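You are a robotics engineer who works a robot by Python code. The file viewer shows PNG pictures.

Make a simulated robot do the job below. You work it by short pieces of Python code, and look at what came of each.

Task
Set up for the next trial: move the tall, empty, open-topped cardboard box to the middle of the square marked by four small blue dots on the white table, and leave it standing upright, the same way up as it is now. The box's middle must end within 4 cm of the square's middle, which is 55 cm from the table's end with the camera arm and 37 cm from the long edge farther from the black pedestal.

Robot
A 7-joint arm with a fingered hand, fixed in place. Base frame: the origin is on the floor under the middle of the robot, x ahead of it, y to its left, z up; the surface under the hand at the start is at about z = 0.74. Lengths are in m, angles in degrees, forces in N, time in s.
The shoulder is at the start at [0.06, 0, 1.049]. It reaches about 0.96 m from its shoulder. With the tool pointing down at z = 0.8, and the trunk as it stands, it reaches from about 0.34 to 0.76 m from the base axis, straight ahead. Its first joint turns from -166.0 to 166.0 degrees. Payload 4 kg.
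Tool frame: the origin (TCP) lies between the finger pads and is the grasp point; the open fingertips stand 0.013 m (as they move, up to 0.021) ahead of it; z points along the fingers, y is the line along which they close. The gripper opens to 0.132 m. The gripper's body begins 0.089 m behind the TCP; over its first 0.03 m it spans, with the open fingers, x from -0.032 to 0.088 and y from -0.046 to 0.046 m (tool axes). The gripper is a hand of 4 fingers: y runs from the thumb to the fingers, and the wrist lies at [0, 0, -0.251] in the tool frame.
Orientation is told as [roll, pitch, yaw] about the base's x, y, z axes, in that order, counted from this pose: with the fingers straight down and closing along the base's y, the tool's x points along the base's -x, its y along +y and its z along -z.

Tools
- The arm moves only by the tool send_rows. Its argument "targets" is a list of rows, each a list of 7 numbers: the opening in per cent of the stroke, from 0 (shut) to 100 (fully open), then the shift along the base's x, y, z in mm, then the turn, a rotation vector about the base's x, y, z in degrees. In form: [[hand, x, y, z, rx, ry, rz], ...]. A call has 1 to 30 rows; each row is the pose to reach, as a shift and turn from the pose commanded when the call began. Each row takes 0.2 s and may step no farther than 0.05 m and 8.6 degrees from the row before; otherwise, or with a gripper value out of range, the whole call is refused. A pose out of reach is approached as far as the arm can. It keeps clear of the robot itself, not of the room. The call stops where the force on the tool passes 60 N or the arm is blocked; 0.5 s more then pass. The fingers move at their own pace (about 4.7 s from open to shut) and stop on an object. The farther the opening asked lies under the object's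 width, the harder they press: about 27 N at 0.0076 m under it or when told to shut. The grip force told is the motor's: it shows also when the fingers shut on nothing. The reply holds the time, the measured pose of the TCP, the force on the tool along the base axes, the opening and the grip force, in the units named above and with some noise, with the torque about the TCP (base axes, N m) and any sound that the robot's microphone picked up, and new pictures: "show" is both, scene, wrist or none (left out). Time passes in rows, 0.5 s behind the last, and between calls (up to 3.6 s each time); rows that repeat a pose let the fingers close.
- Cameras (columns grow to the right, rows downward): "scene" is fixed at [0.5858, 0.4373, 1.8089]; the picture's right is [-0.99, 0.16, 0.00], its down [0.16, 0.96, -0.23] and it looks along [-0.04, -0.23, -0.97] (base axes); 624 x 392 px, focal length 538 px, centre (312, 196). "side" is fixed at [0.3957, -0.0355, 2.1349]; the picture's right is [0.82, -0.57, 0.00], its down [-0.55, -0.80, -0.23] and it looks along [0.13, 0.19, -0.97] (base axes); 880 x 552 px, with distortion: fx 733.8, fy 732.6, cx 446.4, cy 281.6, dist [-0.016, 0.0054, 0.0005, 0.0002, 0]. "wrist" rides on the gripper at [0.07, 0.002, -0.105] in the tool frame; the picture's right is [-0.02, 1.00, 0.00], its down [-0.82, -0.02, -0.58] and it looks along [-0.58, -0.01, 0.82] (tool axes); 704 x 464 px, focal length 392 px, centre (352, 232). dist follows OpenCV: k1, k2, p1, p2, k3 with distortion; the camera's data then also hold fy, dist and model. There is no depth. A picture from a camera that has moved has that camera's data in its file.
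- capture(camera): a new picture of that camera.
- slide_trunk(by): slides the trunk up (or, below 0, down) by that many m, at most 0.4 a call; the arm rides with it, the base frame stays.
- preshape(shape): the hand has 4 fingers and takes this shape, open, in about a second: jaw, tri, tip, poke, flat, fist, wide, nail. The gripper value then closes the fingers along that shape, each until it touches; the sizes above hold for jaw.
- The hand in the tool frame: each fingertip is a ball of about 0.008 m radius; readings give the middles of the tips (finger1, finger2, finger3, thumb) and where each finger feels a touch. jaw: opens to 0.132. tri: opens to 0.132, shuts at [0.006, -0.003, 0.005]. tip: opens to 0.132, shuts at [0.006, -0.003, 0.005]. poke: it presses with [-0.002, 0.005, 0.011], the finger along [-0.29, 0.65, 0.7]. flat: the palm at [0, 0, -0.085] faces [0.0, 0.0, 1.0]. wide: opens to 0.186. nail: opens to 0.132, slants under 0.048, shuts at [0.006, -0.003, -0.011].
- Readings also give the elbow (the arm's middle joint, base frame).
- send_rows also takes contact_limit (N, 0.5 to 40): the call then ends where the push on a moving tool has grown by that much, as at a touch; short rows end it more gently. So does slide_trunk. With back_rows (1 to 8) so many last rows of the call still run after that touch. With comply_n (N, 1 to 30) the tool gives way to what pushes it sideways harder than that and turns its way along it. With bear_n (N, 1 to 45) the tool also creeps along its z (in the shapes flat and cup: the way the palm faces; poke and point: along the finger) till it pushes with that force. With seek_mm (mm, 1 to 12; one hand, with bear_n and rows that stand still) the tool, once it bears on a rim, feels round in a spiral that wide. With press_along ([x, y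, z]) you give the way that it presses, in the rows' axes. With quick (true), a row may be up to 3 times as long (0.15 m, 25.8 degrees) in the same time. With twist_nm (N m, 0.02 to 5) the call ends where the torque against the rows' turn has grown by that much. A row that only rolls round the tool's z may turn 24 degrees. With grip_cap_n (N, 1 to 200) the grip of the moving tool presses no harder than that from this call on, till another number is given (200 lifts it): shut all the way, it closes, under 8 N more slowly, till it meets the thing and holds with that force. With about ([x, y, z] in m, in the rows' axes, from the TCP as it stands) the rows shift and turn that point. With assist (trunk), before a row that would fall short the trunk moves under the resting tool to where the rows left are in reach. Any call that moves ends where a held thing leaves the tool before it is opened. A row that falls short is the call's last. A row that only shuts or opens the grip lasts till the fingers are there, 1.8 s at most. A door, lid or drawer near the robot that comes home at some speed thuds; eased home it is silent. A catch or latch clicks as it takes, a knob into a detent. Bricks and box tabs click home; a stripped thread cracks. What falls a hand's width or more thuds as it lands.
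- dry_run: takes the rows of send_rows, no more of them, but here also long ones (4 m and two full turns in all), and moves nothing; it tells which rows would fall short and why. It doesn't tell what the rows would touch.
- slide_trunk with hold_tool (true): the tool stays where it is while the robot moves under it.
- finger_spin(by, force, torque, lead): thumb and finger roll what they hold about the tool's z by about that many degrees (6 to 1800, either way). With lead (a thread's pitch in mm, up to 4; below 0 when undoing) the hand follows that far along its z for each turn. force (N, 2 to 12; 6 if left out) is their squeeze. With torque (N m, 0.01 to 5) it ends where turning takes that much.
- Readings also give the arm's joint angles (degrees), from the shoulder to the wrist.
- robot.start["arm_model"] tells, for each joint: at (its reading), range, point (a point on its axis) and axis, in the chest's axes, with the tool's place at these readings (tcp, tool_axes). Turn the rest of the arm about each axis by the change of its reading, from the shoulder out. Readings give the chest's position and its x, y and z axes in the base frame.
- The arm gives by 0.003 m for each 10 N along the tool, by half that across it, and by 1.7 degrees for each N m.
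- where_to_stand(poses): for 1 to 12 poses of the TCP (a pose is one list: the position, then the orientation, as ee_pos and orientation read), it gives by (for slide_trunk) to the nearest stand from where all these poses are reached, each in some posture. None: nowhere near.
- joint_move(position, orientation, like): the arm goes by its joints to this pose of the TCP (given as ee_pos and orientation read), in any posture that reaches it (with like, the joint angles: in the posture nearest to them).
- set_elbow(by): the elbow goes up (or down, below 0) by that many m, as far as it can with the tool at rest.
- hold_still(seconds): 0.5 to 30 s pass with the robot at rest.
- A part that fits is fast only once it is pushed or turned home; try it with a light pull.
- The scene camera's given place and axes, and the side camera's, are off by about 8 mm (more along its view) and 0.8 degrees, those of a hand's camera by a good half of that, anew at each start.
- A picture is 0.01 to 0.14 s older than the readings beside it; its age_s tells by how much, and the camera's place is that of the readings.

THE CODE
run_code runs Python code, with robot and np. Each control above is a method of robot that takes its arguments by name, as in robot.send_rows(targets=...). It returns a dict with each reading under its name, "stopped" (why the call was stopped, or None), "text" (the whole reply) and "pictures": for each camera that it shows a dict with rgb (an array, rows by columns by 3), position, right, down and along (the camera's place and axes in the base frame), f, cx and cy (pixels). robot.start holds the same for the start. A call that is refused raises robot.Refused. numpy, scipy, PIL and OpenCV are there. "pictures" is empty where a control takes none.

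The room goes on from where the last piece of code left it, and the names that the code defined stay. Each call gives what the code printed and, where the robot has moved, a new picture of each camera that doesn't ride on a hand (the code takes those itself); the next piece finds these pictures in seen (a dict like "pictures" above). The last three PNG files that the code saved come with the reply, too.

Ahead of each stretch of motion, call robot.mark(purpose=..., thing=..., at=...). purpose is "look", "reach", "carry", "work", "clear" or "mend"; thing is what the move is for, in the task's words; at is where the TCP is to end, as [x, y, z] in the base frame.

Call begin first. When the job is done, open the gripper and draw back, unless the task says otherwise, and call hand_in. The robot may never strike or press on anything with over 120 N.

Request:
begin()

```text
The code runs in /workdir/runs/start0.
t: 0.0
ee_pos: [0.2886, 0.2822, 0.9714]
orientation: [0.0, 0.0, 0.0]
force: [0.0, -0.1, -0.3]
torque: [0.0, 0.0, -0.01]
gripper_width: 0.132
gripper_force: 0.1
shape: jaw
fingertips: [[0.0186, 0.0747, 0.0046], [-0.0174, 0.0747, 0.0052], [-0.0175, -0.074, 0.005], [0.0182, -0.0738, 0.0044]]
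joint angles: [-52.6, 8.0, -1.8, 122.4, 0.3, 49.6, -39.4]
elbow: [0.1134, 0.0696, 1.4109]
trunk travel left (down, up): [-0.494, 0.096]
chest position: [0.0004, 0.0004, 1.0487]
chest axes: [[1.0, 0.0004, -0.0001], [-0.0004, 1.0, -0.0001], [0.0001, 0.0001, 1.0]]
at 0 s; pictures: scene, side
```

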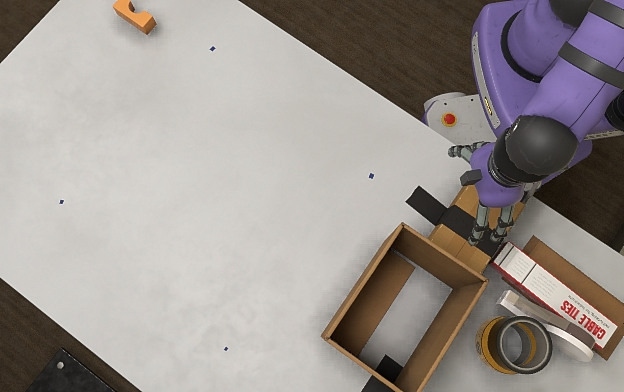

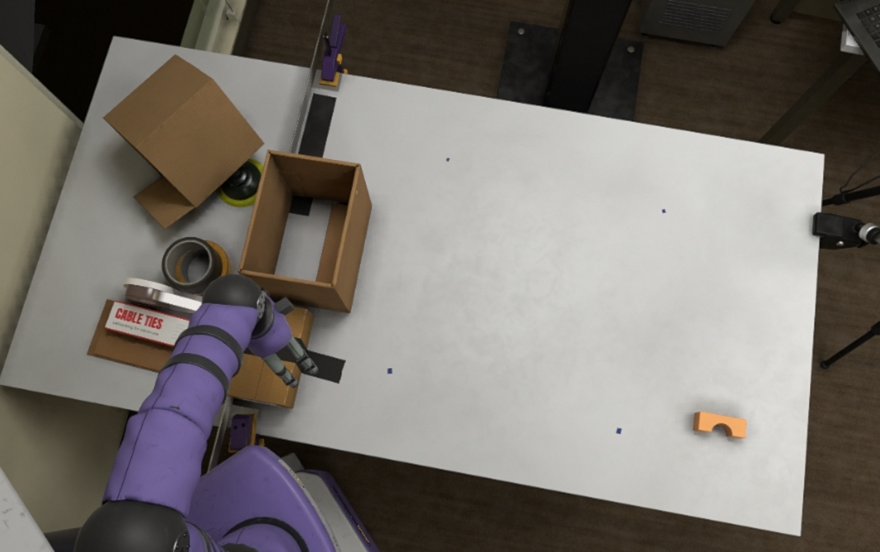

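```python
from PIL import Image
import cv2
print(robot.start.keys())
for k,v in robot.start.items():
    if k not in('pictures','text'): print(k,v)
P={}
for c in ['scene','side','wrist']:
    r=robot.capture(camera=c)
    p=r['pictures'][c]; P[c]=p
    print(c,{k:v for k,v in p.items() if k!='rgb'})
    im=Image.fromarray(p['rgb']); s=2
    im.resize((im.width*s,im.height*s),Image.LANCZOS).save(c+'.png')
```

```text
dict_keys(['stopped', 'text', 't', 'ee_pos', 'orientation', 'force', 'torque', 'gripper_width', 'gripper_force', 'shape', 'fingertips', 'joint angles', 'elbow', 'trunk travel left (down, up)', 'chest position', 'chest axes', 'pictures', 'arm_model'])
stopped None
t 0.0
ee_pos [0.2886, 0.2822, 0.9714]
orientation [0.0, 0.0, 0.0]
force [0.0, -0.1, -0.3]
torque [0.0, 0.0, -0.01]
gripper_width 0.132
gripper_force 0.1
shape jaw
fingertips [[0.0186, 0.0747, 0.0046], [-0.0174, 0.0747, 0.0052], [-0.0175, -0.074, 0.005], [0.0182, -0.0738, 0.0044]]
joint angles [-52.6, 8.0, -1.8, 122.4, 0.3, 49.6, -39.4]
elbow [0.1134, 0.0696, 1.4109]
trunk travel left (down, up) [-0.494, 0.096]
chest position [0.0004, 0.0004, 1.0487]
chest axes [[1.0, 0.0004, -0.0001], [-0.0004, 1.0, -0.0001], [0.0001, 0.0001, 1.0]]
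arm_model {'at': [-52.58, 7.97, -1.76, 122.4, 0.32, 49.63, -39.38], 'range': [[-164.0, 164.0], [-84.0, 118.0], [-147.0, 147.0], [2.0, 147.0], [-164.0, 164.0], [-115.0, 115.0], [-172.0, 172.0]], 'point': [[0.0599, -0.0001, -0.1654], [0.0599, -0.0001, 0.0002], [0.0692, 0.0121, 0.11], [0.1144, 0.0694, 0.3611], [0.1808, 0.1506, 0.3212], [0.2894, 0.2829, 0.1757], [0.2894, 0.2829, 0.1057]], 'axis': [[0.0001, 0.0001, -1.0], [-0.7942, 0.6076, 0.0], [0.0841, 0.11, 0.9904], [-0.7754, 0.6314, -0.0043], [0.4833, 0.5891, -0.6476], [-0.7732, 0.6342, -0.0001], [0.0002, 0.0001, -1.0]], 'slides': [False, False, False, False, False, False, False], 'tcp': [0.2894, 0.283, -0.0757], 'tool_axes': [[-1.0, -0.0004, -0.0002], [-0.0004, 1.0, 0.0001], [0.0002, 0.0001, -1.0]]}
scene {'position': array([0.5858, 0.4373, 1.8089]), 'right': array([-0.9869,  0.161 ,  0.    ]), 'down': array([ 0.1568,  0.9608, -0.2288]), 'along': array([-0.0368, -0.2258, -0.9735]), 'f': 538.5, 'cx': 312.0, 'cy': 196.0, 'age_s': 0.035}
side {'position': array([ 0.3957, -0.0355,  2.1349]), 'right': array([ 0.8234, -0.5674,  0.    ]), 'down': array([-0.5519, -0.8009, -0.2323]), 'along': array([ 0.1318,  0.1913, -0.9726]), 'f': 733.8, 'cx': 446.4, 'cy': 281.6, 'fy': 732.6, 'dist': array([-0.016 ,  0.0054,  0.0005,  0.0002,  0.    ]), 'model': 'radial', 'age_s': 0.03}
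wrist {'position': array([0.2208, 0.2851, 1.0785]), 'right': array([2.570e-02, 9.997e-01, 4.000e-04]), 'down': array([ 0.8169, -0.0212,  0.5764]), 'along': array([ 0.5763, -0.0145, -0.8172]), 'f': 391.5, 'cx': 352.0, 'cy': 232.0, 'age_s': 0.028}
at 0 s; pictures: scene.png, side.png, wrist.png
```

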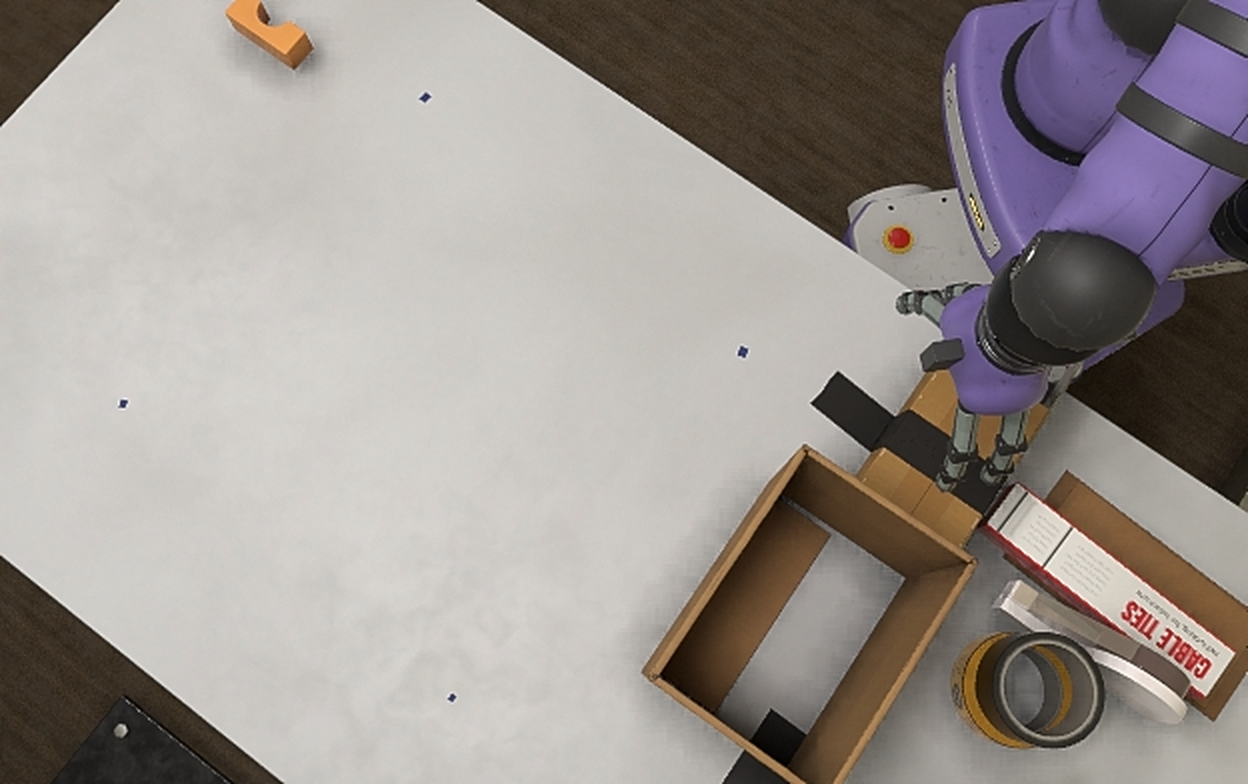

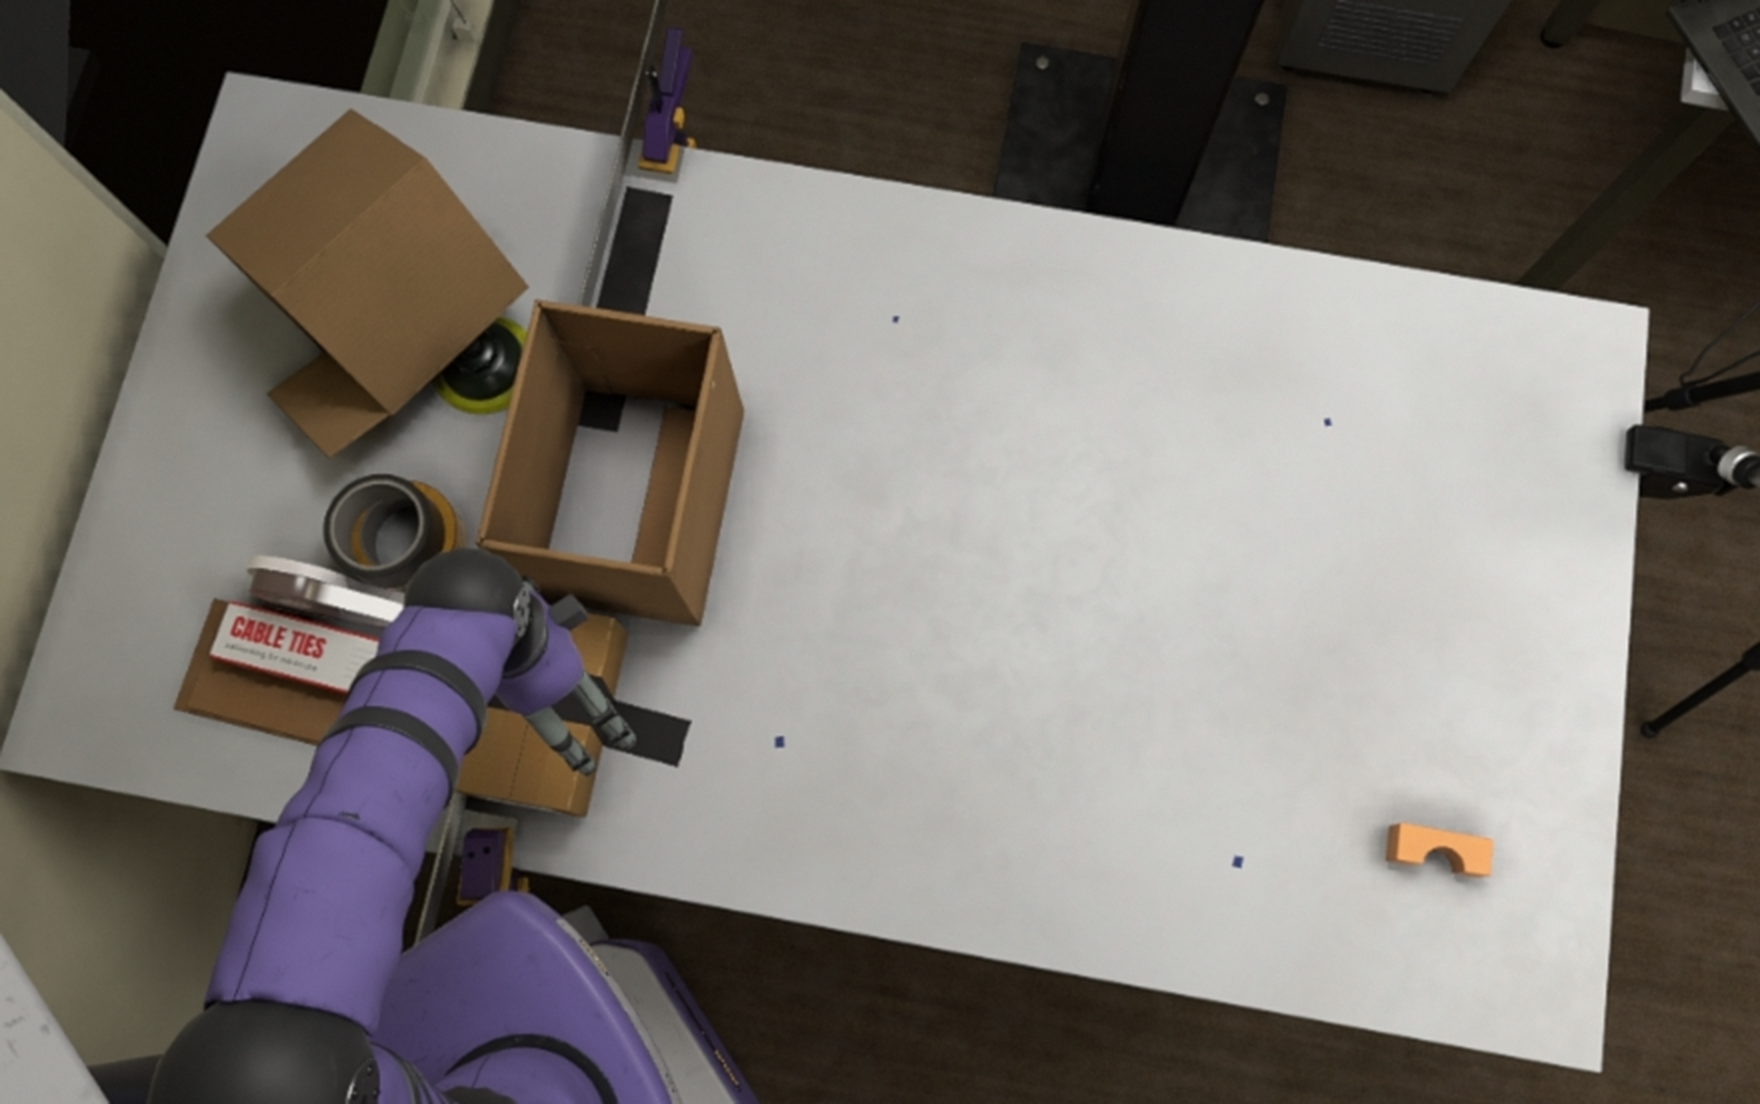

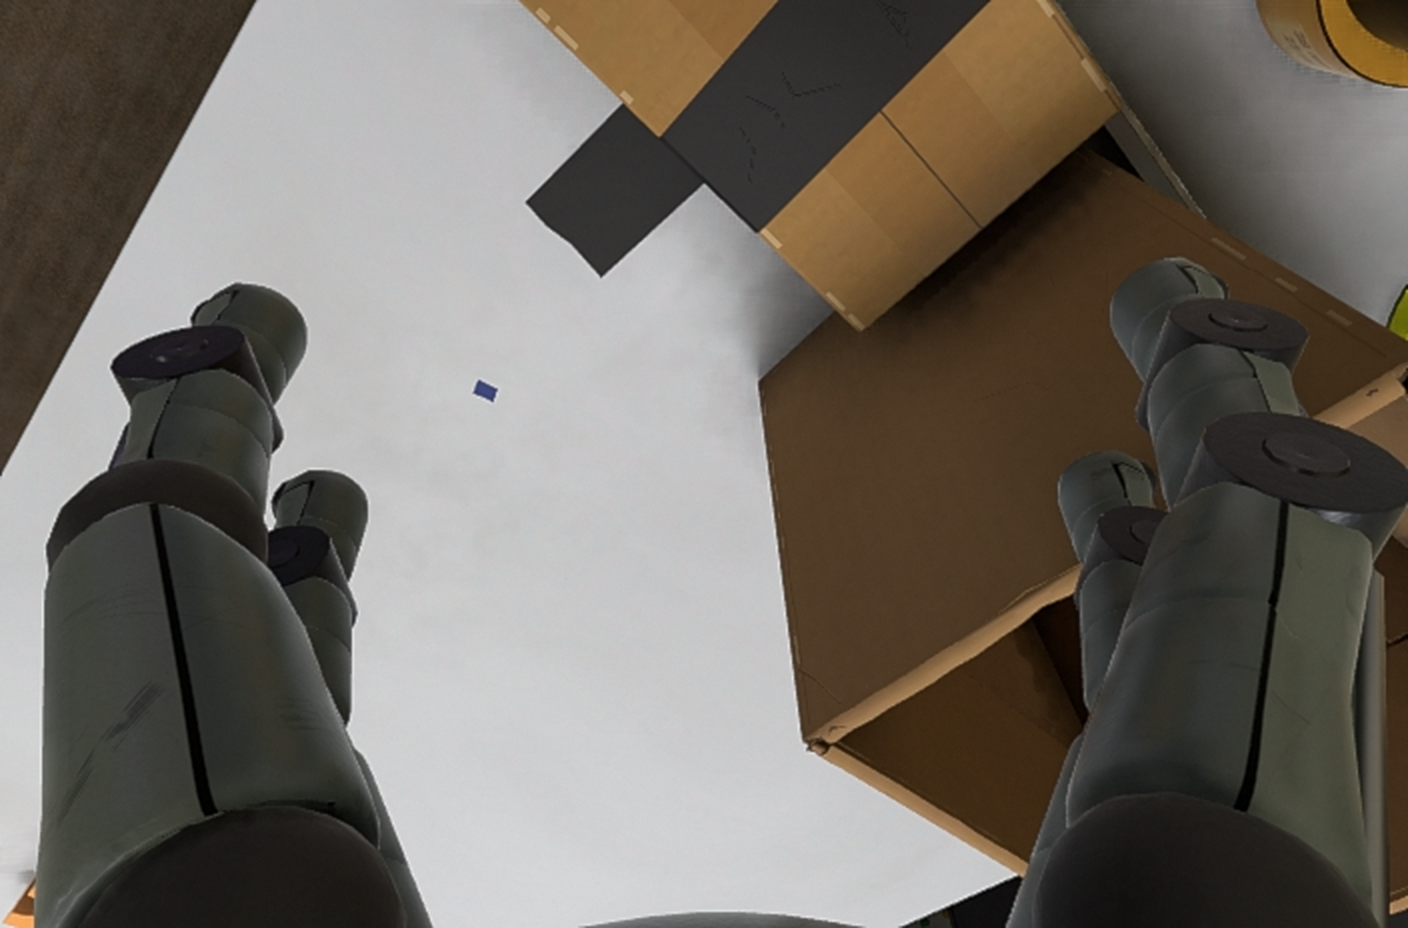

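```python
def ray(p,u,v):
    fx=p['f']; fy=p.get('fy',fx)
    if 'dist' in p:
        K=np.array([[fx,0,p['cx']],[0,fy,p['cy']],[0,0,1]])
        x,y=cv2.undistortPoints(np.array([[[u,v]]],float),K,np.array(p['dist']))[0,0]
    else: x=(u-p['cx'])/fx; y=(v-p['cy'])/fy
    d=x*np.array(p['right'])+y*np.array(p['down'])+np.array(p['along'])
    return np.array(p['position']),d/np.linalg.norm(d)
def onz(p,u,v,z):
    o,d=ray(p,u,v); return o+d*(z-o[2])/d[2]
def tri(obs):
    A=np.zeros((3,3));b=np.zeros(3);R=[]
    for p,u,v in obs:
        o,d=ray(p,u,v);M=np.eye(3)-np.outer(d,d);A+=M;b+=M@o;R.append((o,M))
    X=np.linalg.solve(A,b); return X,[round(np.linalg.norm(M@(X-o)),4) for o,M in R]
def proj(p,X):
    d=np.array(X)-p['position']; z=d@p['along']; x=d@p['right']/z;y=d@p['down']/z
    if 'dist' in p:
        k1,k2,p1,p2,k3=p['dist'];r2=x*x+y*y;k=1+k1*r2+k2*r2*r2
        x,y=x*k+2*p1*x*y+p2*(r2+2*x*x),y*k+p1*(r2+2*y*y)+2*p2*x*y
    return np.array([p['cx']+p['f']*x,p['cy']+p.get('fy',p['f'])*y])
def crop(p,box,s,name):
    im=Image.fromarray(p['rgb']).crop(box); im.resize((im.width*s,im.height*s),Image.BICUBIC).save(name)
crop(P['side'],(200,0,400,240),5,'a.png')
crop(P['side'],(180,240,400,480),5,'b.png')
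crop(P['scene'],(300,160,560,392),5,'c.png')
np.set_printoptions(precision=4,suppress=True)
sc=[(371,176),(226,349),(61.5,202),(212.5,48.7)]
sd=[(390,371),(448,159.7),(664,211),(619,431)]
for a,b in zip(sc,sd):
    print(tri([(P['scene'],*a),(P['side'],*b)]),onz(P['scene'],*a,.74),onz(P['side'],*b,.74))
print(onz(P['wrist'],242.5,195.5,.74))
```

```text
(array([0.4046, 0.1588, 0.6955]), [np.float64(0.0078), np.float64(0.0078)]) [0.4188 0.1672 0.74  ] [0.3973 0.1557 0.74  ]
(array([0.7542, 0.4628, 0.6906]), [np.float64(0.0098), np.float64(0.0098)]) [0.756  0.4594 0.74  ] [0.7325 0.4476 0.74  ]
(array([1.0492, 0.1141, 0.7154]), [np.float64(0.0107), np.float64(0.0107)]) [1.0502 0.1197 0.74  ] [1.0264 0.1115 0.74  ]
(array([ 0.7015, -0.1851,  0.7105]), [np.float64(0.0083), np.float64(0.0083)]) [ 0.7063 -0.171   0.74  ] [ 0.687  -0.1802  0.74  ]
[0.4124 0.1716 0.74  ]
at 0 s; pictures: a.png, b.png, c.png
```

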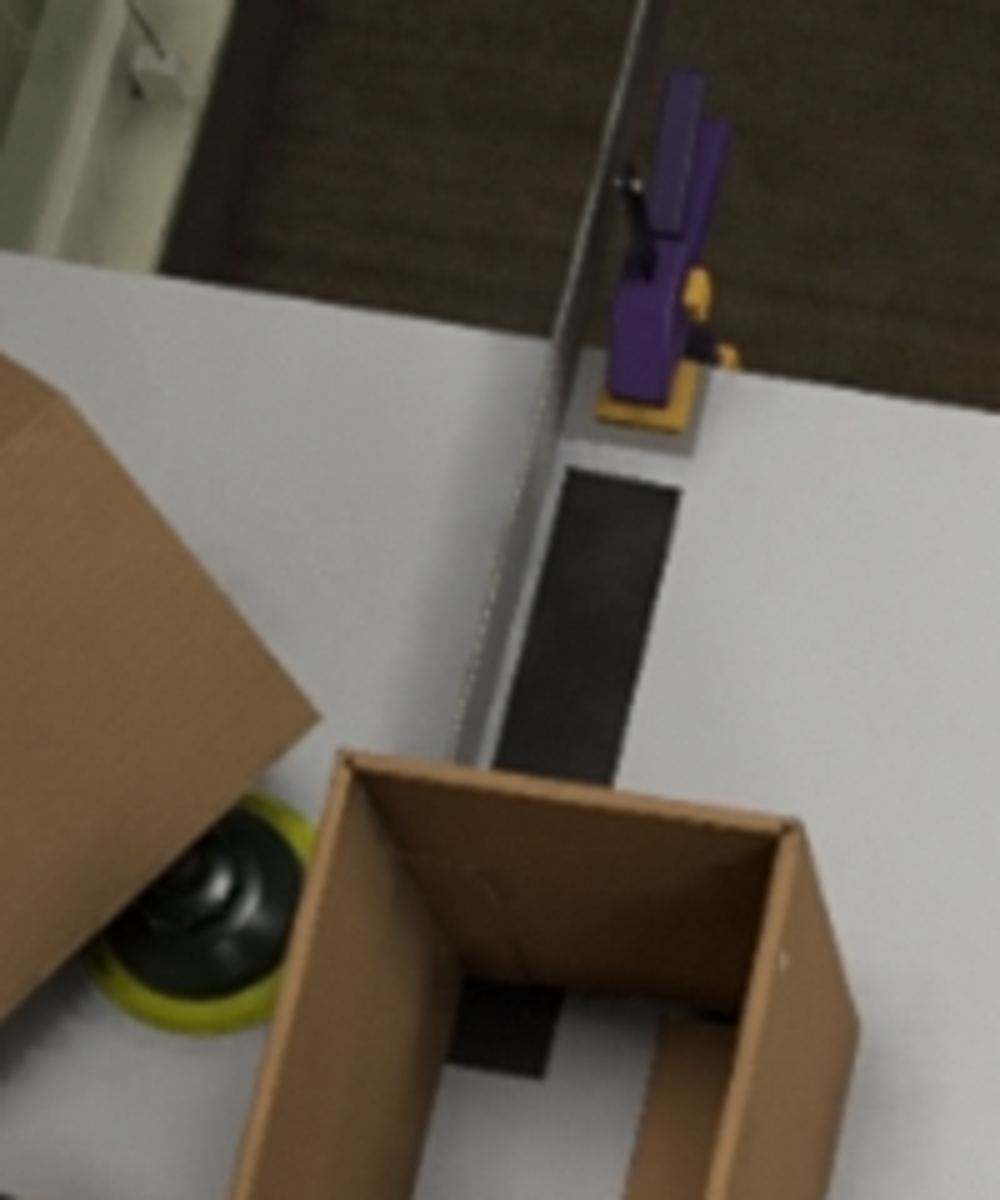

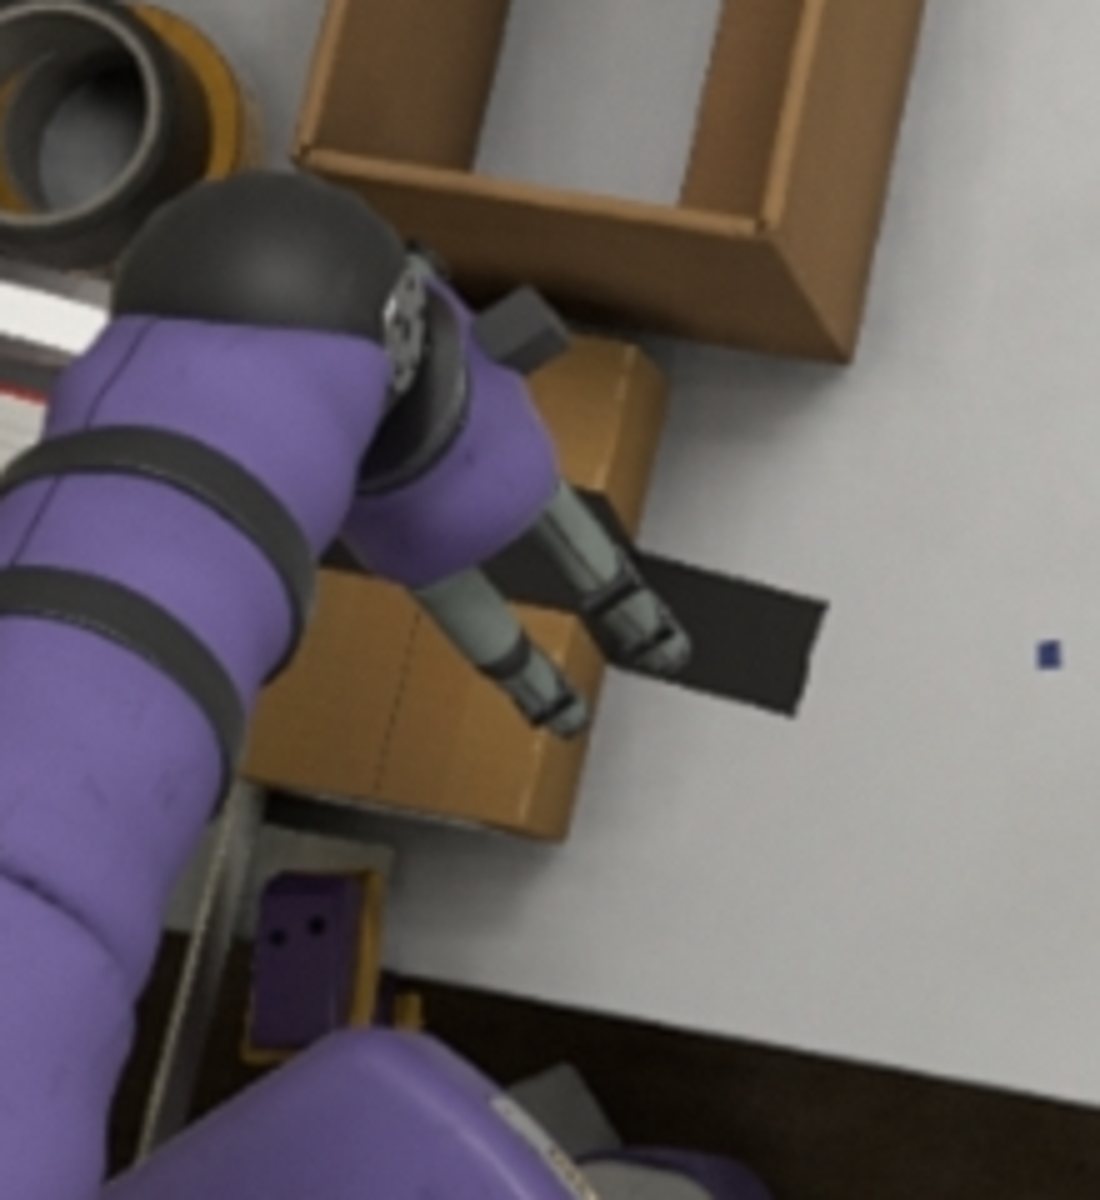

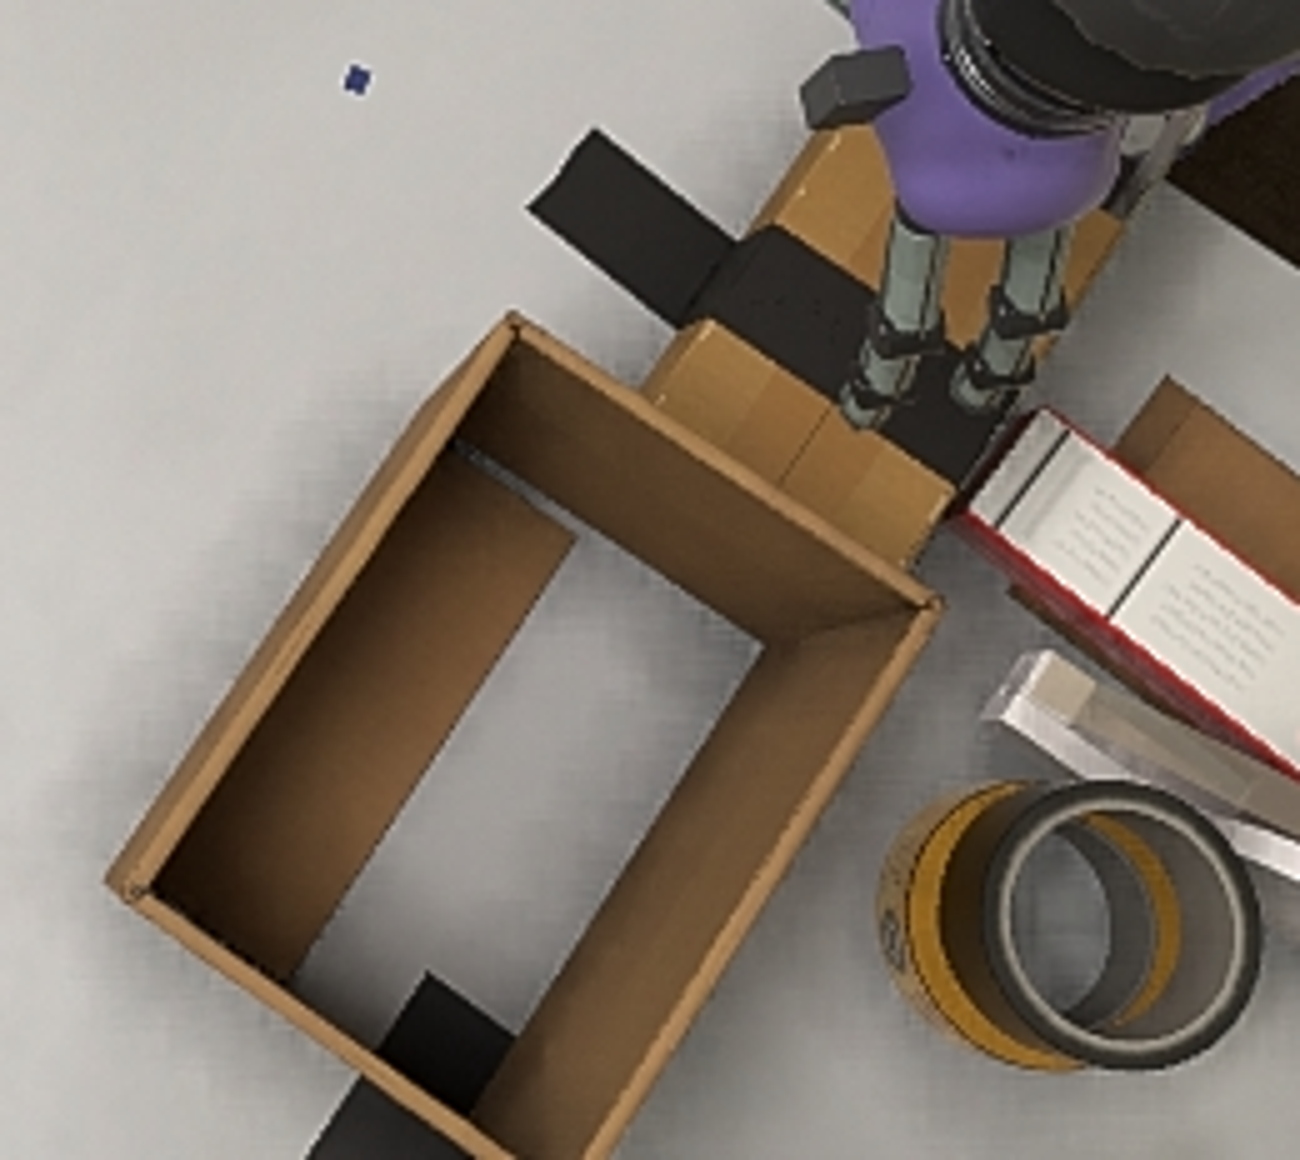

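```python
from scipy.optimize import least_squares
from scipy.spatial.transform import Rotation as Rot
def dotc(p,u,v,r=6):
    a=p['rgb'].astype(float)[int(v)-r:int(v)+r+1,int(u)-r:int(u)+r+1,0]
    w=np.clip(np.median(a)-a-15,0,None); yy,xx=np.mgrid[-r:r+1,-r:r+1]
    return (int(u)+.5+(w*xx).sum()/w.sum(),int(v)+.5+(w*yy).sum()/w.sum())
obs={}
for i in range(4): obs['d%d'%i]={'scene':dotc(P['scene'],*sc[i]),'side':dotc(P['side'],*sd[i])}
obs['d0']['wrist']=dotc(P['wrist'],242.5,195.5,10)
obs['t0']={'scene':(419,185.6),'side':(339,383.4),'wrist':(263.5,101)}
obs['t1']={'scene':(405.4,201.6),'side':(345.8,360.6),'wrist':(301,138.5)}
obs['t2']={'scene':(385.6,354),'side':(309,215.6)}
obs['A']={'scene':(402.6,222.4),'side':(333,286.4),'wrist':(404,374)}
obs['B']={'scene':(488.8,280.4),'side':(238.6,271.6)}
obs['C']={'scene':(325,339.4),'side':(360,164)}
obs['Ab']={'scene':(383.6,242.4),'side':(350,312.6),'wrist':(379.5,191.5)}
obs['Cb']={'scene':(321,336),'side':(372,204.4)}
obs['s0']={'scene':(441.4,223.6),'wrist':(380,116)}
ontable=['d0','d1','d2','d3','t0','t1','t2','Ab','Cb']
ee=np.array(robot.start['ee_pos']); tips=[ee+np.array(t)*[-1,1,-1] for t in robot.start['fingertips']]
for c in P: print(c,[proj(P[c],t) for t in tips])
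known=[('scene',tips[0],(494,238)),('scene',tips[1],(472,241)),('side',tips[2],(313.6,370)),('side',tips[3],(293,383))]
cams=['scene','side','wrist']; names=list(obs)
def adj(p,d):
    q=dict(p);R=Rot.from_rotvec(d[3:]).as_matrix()
    q['position']=p['position']+d[:3]
    for k in('right','down','along'): q[k]=R@p[k]
    return q
X0=np.array([tri([(P[c],*uv) for c,uv in obs[n].items()])[0] for n in names])
def res(x):
    Q={c:adj(P[c],x[6*i:6*i+6]) for i,c in enumerate(cams)}; zt=x[18]; X=x[19:].reshape(-1,3); r=[]
    for i,c in enumerate(cams):
        k=.55 if c=='wrist' else 1
        r+=list(x[6*i:6*i+3]/(.007*k))+list(x[6*i+3:6*i+6]/np.radians(.6*k))
    r.append((zt-.74)/.01)
    for n,Xn in zip(names,X):
        for c,uv in obs[n].items(): r+=list((proj(Q[c],Xn)-uv)/(.4 if n[0]=='d' else 1))
        if n in ontable: r.append((Xn[2]-zt)/.001)
    for c,Xk,uv in known: r+=list((proj(Q[c],Xk)-uv)/1.5)
    return np.array(r)
s=least_squares(res,np.r_[np.zeros(18),.74,X0.ravel()]); x=s.x
print(s.cost,x[:18].reshape(3,6),x[18])
Q={c:adj(P[c],x[6*i:6*i+6]) for i,c in enumerate(cams)}; DEL={c:x[6*i:6*i+6] for i,c in enumerate(cams)}; zt=x[18]
X=dict(zip(names,x[19:].reshape(-1,3)))
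for n in names: print(n,X[n],[ (proj(Q[c],X[n])-uv).round(1) for c,uv in obs[n].items()])
X['D']=onz(Q['side'],268,150,X['A'][2]); print('D',X['D'])
ctr=np.mean([X['d%d'%i] for i in range(4)],0); print('centre',ctr)
T=[onz(Q['side'],u/2,v/2,zt) for u,v in[(226,71),(1649,309),(1601,1072),(0,770)]]; print(T)
def dl(p,a,b): 
    d=(b-a)[:2]/np.linalg.norm((b-a)[:2]); e=(p-a)[:2]; return d[0]*e[1]-d[1]*e[0]
print(dl(ctr,T[1],T[2]),dl(ctr,T[2],T[3]))
```

```text
scene [array([501.345 , 237.7755]), array([478.9707, 241.4801]), array([457.9795, 152.5315]), array([479.3753, 149.1844])]
side [array([246.32  , 297.8281]), array([265.2737, 285.7217]), array([313.6468, 360.1931]), array([294.5254, 372.7154])]
wrist [array([592.98  , 147.1117]), array([558.9704, 241.3737]), array([145.7955, 250.4805]), array([107.5139, 160.306 ])]
6.110191851255184 [[-0.0031  0.0025  0.0008  0.0015  0.0071  0.0039]
 [-0.0004  0.0018 -0.0026  0.0092 -0.0083  0.0001]
 [-0.0043 -0.0002  0.0033 -0.0005  0.0029 -0.0007]] 0.7406175942646646
d0 [0.4081 0.1705 0.7406] [array([-0.1, -0. ]), array([-0. , -0.2]), array([-0.1, -0.1])]
d1 [0.7446 0.464  0.7405] [array([ 0.1, -0.1]), array([ 0.1, -0.1])]
d2 [1.0387 0.1265 0.7406] [array([ 0., -0.]), array([ 0., -0.])]
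d3 [ 0.6975 -0.1652  0.7406] [array([-0.1,  0. ]), array([-0.,  0.])]
t0 [0.3157 0.2058 0.7406] [array([-0.2,  0. ]), array([-0.3, -0.2]), array([-0.1, -0. ])]
t1 [0.3501 0.2347 0.7407] [array([-0.3,  0.2]), array([-0. , -0.2]), array([-0.1, -0.2])]
t2 [0.446  0.5216 0.7407] [array([-0.3,  0.3]), array([-0.2,  0.4])]
A [0.4061 0.3088 0.9495] [array([0.3, 0.5]), array([0.6, 0.9]), array([0.1, 0.1])]
B [0.2899 0.4209 0.9513] [array([-0., -0.]), array([-0., -0.])]
C [0.5612 0.4691 0.9499] [array([-0.4, -0.1]), array([-0.4,  0.1])]
Ab [0.4076 0.3078 0.7404] [array([ 0.5, -1.1]), array([0.4, 0.2]), array([0.7, 0.2])]
Cb [0.5627 0.4696 0.7407] [array([-0.4,  0.4]), array([-0.2,  0.6])]
s0 [0.3066 0.3017 0.8144] [array([0.2, 0.5]), array([-0.2,  0.1])]
D [0.4441 0.5822 0.9495]
centre [0.7222 0.149  0.7406]
[array([0.316 , 1.1094, 0.7406]), array([1.3895, 0.0356, 0.7406]), array([ 0.8537, -0.4999,  0.7406]), array([-0.2166,  0.5674,  0.7406])]
-0.55191222804494 -0.3666354961884293
at 0 s; pictures: none, as the robot has not moved
```

```python
bc=np.mean([X[k] for k in 'ABCD'],0); u=(X['C']-X['A']+X['D']-X['B']); u[2]=0; u/=np.linalg.norm(u); n=np.array([-u[1],u[0],0])
yaw=np.degrees(np.arctan2(u[1],u[0])); print(bc,u,n,yaw)
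G=(X['A']+X['C'])/2+0.003*n; G[2]=0.912
sh=ctr-bc; sh[2]=0; E=G+sh; print(G,E)
def ori(lean): return Rot.from_euler('z',yaw,degrees=True)*Rot.from_euler('y',-lean,degrees=True)
for lean in (0,8,12,15,20):
    R=ori(lean); e=R.as_euler('xyz',degrees=True); rv=R.as_rotvec(degrees=True)
    print(lean,e,R.apply([0,0,-1]))
    rows=[[50,*((p-ee)*1000),*rv] for p in (G+[0,0,.1],G,G+[0,0,.04],E+[0,0,.04],E,E+[0,0,.1])]
    print(robot.dry_run(targets=[list(map(float,r)) for r in rows])['text'])
# finger joints in tool frame
W=dict(position=np.array([.07,.002,-.105]),right=np.array([-.0257,.9997,0]),down=np.array([-.8169,-.0212,-.5764]),along=np.array([-.5763,-.0145,.8172]),f=391.5,cx=352,cy=232)
for uv in[(1238,320),(1305,452),(180,348)]:
    o,d=ray(W,uv[0]/2,uv[1]/2); print(o+d*(.028-o[0])/d[0])
```

```text
[0.4253 0.4453 0.95  ] [0.6932 0.7208 0.    ] [-0.7208  0.6932  0.    ] 46.11984548554207
[0.4815 0.391  0.912 ] [0.7784 0.0947 0.912 ]
0 [ 0.      0.     46.1198] [ 0.  0. -1.]
would fall short: row 4, 5, 6 (row 4: the arm is stretched; short by 0.072 m and 0.0 degrees; no clear posture reaches the last pose from here; it does with the tool turned by [1.0, -30.0, 0.0] degrees about the base axes; with assist the robot looks for a place from which the rows are in reach)
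fingertips at the last pose, as now bent (base frame): [[0.713, 0.134, 1.009], [0.738, 0.16, 1.009], [0.845, 0.057, 1.009], [0.82, 0.031, 1.009]]
8 [ 0.     -8.     46.1198] [ 0.0965  0.1003 -0.9903]
would fall short: row 4, 5, 6 (row 4: the arm is stretched; short by 0.021 m and 0.0 degrees; no clear posture reaches the last pose from here; it does with the tool turned by [-21.0, -21.0, -4.0] degrees about the base axes; with assist the robot looks for a place from which the rows are in reach)
fingertips at the last pose, as now bent (base frame): [[0.714, 0.134, 1.006], [0.739, 0.16, 1.011], [0.846, 0.058, 1.011], [0.821, 0.032, 1.006]]
12 [  0.     -12.      46.1198] [ 0.1441  0.1499 -0.9781]
would fall short: row 6 (row 6: the arm is stretched; short by 0.042 m and 0.0 degrees; the last pose is in reach with the trunk moved by 0.05 m; with assist the robot looks for a place from which the rows are in reach)
fingertips at the last pose, as now bent (base frame): [[0.714, 0.135, 1.005], [0.739, 0.16, 1.012], [0.846, 0.058, 1.012], [0.821, 0.032, 1.005]]
15 [ -0.     -15.      46.1198] [ 0.1794  0.1866 -0.9659]
every row is in reach
fingertips at the last pose, as now bent (base frame): [[0.715, 0.135, 1.004], [0.739, 0.16, 1.013], [0.846, 0.058, 1.013], [0.822, 0.033, 1.004]]
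20 [  0.     -20.      46.1198] [ 0.2371  0.2465 -0.9397]
every row is in reach
fingertips at the last pose, as now bent (base frame): [[0.715, 0.136, 1.003], [0.739, 0.16, 1.015], [0.846, 0.058, 1.015], [0.822, 0.033, 1.003]]
[ 0.028   0.0655 -0.0176]
[ 0.028   0.0562 -0.0455]
[ 0.028  -0.0632 -0.0185]
at 0 s; pictures: scene, side
```

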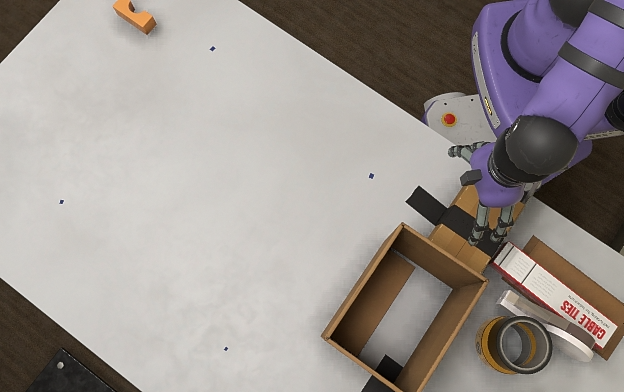

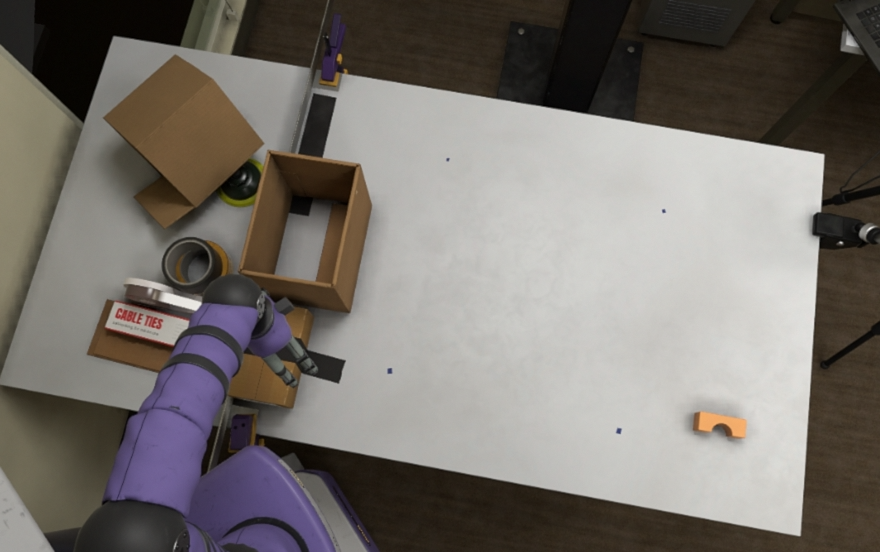

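```python
from scipy.spatial.transform import Slerp
RG=ori(17); tz=RG.apply([0,0,-1])
cmd_p=ee.copy(); cmd_R=Rot.identity()
def bez(pts,t):
    pts=[np.array(p,float) for p in pts]
    while len(pts)>1: pts=[a*(1-t)+b*t for a,b in zip(pts,pts[1:])]
    return pts[0]
def ease(N): t=np.arange(1,N+1)/N; return t*t*(3-2*t)
def mk(path): return [[float(h),*map(float,(p-cmd_p)*1000),*map(float,(R*cmd_R.inv()).as_rotvec(degrees=True))] for h,p,R in path]
def go(path,**k):
    global cmd_p,cmd_R
    r=robot.send_rows(targets=mk(path),**k); print(r['text'])
    if r['stopped'] is None: cmd_p,cmd_R=path[-1][1].copy(),path[-1][2]
    else: cmd_p=np.array(r['ee_pos']); cmd_R=Rot.from_euler('xyz',r['orientation'],degrees=True)
    return r
def save(p,name,s=2):
    im=Image.fromarray(p['rgb']); im.resize((im.width*s,im.height*s),Image.LANCZOS).save(name)
pre=G-0.09*tz
sl=Slerp([0,1],Rot.concatenate([cmd_R,RG]))
path=[(100-62*t,bez([ee,ee+[.02,.01,.06],pre+[-.05,-.03,.04],pre],t),sl(t)) for t in ease(13)]
print(robot.dry_run(targets=mk(path))['text'])
robot.mark(purpose='reach',thing='tall open-topped cardboard box',at=[float(v) for v in G])
r=go(path,show='wrist'); w=r['pictures']['wrist']; save(w,'w.png')
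print({k:proj(w,X[k])*2 for k in 'ABCD'},proj(w,[G[0],G[1],.95])*2)
```

```text
every row is in reach
fingertips at the last pose, as now bent (base frame): [[0.4, 0.413, 0.99], [0.424, 0.438, 1.0], [0.53, 0.335, 1.0], [0.507, 0.31, 0.99]]
t: 3.9
ee_pos: [0.4603, 0.3731, 0.9997]
orientation: [-0.1, -16.8, 46.4]
force: [-0.3, 0.2, -0.2]
torque: [0.01, -0.01, -0.02]
gripper_width: 0.0492
gripper_force: 0.1
shape: jaw
fingertips: [[0.0185, 0.0331, 0.0054], [-0.0183, 0.0324, 0.0051], [-0.0177, -0.0327, 0.0052], [0.0179, -0.0327, 0.0053]]
joint angles: [-39.4, 21.7, 3.9, 99.2, -0.8, 42.4, -93.0]
elbow: [0.19, 0.1101, 1.3754]
joints allow a turn about the tool's z of: [310.0, -130.0]
trunk travel left (down, up): [-0.494, 0.096]
chest position: [-0.0001, 0.0005, 1.0487]
chest axes: [[1.0, -0.0003, 0.0], [0.0003, 1.0, -0.0001], [0.0, 0.0001, 1.0]]
{'A': array([ 645.4174, -351.7738]), 'B': array([2053.7619, -386.1686]), 'C': array([694.606 , 582.5631]), 'D': array([1172.1096,  575.3425])} [695.0047 343.8071]
at 4 s; pictures: scene, side, w.png
```

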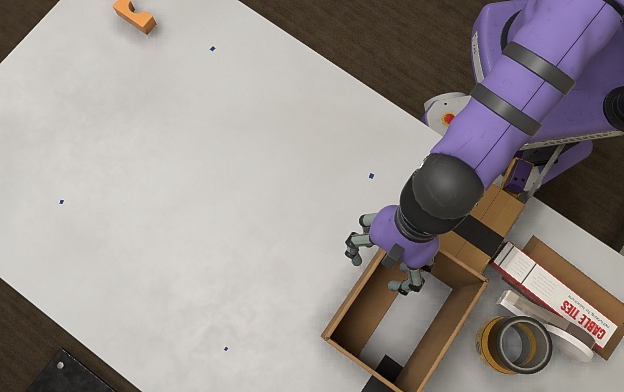

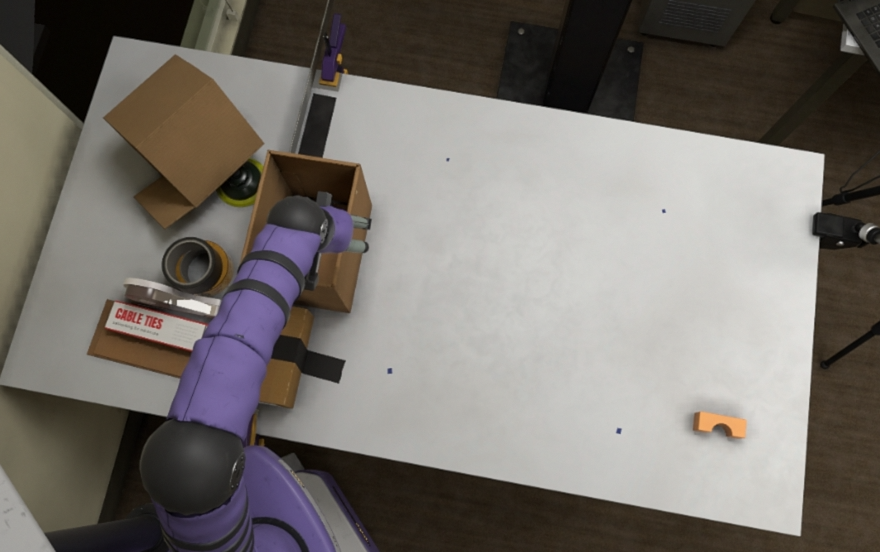

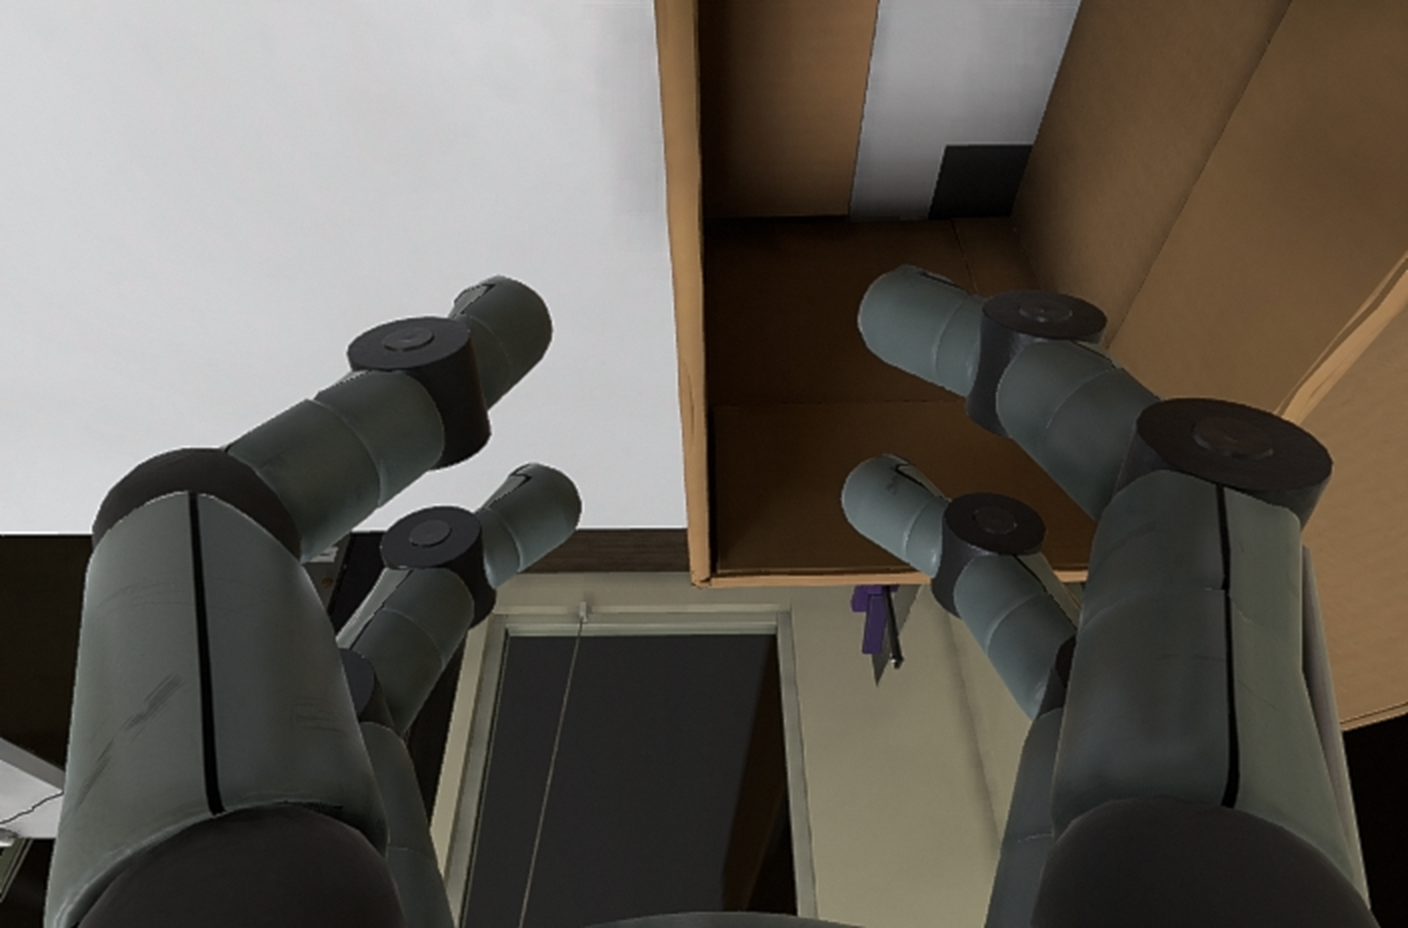

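```python
robot.mark(purpose='reach',thing='tall open-topped cardboard box',at=[float(v) for v in G])
path=[(38-16*t,pre+(G-pre)*t,RG) for t in ease(6)]+[(0,G,RG)]
r=go(path,show='wrist'); w=r['pictures']['wrist']; save(w,'w.png'); w_grip=w
```

```text
t: 8.1
ee_pos: [0.4839, 0.3913, 0.9146]
orientation: [-0.1, -16.7, 46.2]
force: [-0.5, -0.6, 0.1]
torque: [0.04, 0.01, 0.05]
gripper_width: 0.0044
gripper_force: 26.8
shape: jaw
fingertips: [[0.018, 0.0079, 0.0043], [-0.0174, 0.0081, 0.0039], [-0.0178, -0.0078, 0.0051], [0.0181, -0.0075, 0.0037]]
touch: [[0.0182, 0.0029, 0.004], [-0.0181, 0.0024, 0.0036], [-0.0174, -0.0033, 0.0051], [0.0176, -0.0024, 0.004]]
joint angles: [-40.8, 32.1, 2.2, 98.6, -0.4, 32.6, -93.5]
elbow: [0.232, 0.1488, 1.343]
joints allow a turn about the tool's z of: [310.0, -120.0]
trunk travel left (down, up): [-0.494, 0.096]
chest position: [0.0005, 0.0005, 1.0487]
chest axes: [[1.0, -0.0001, -0.0002], [0.0001, 1.0, -0.0001], [0.0002, 0.0001, 1.0]]
at 8 s; pictures: scene, side, w.png
```

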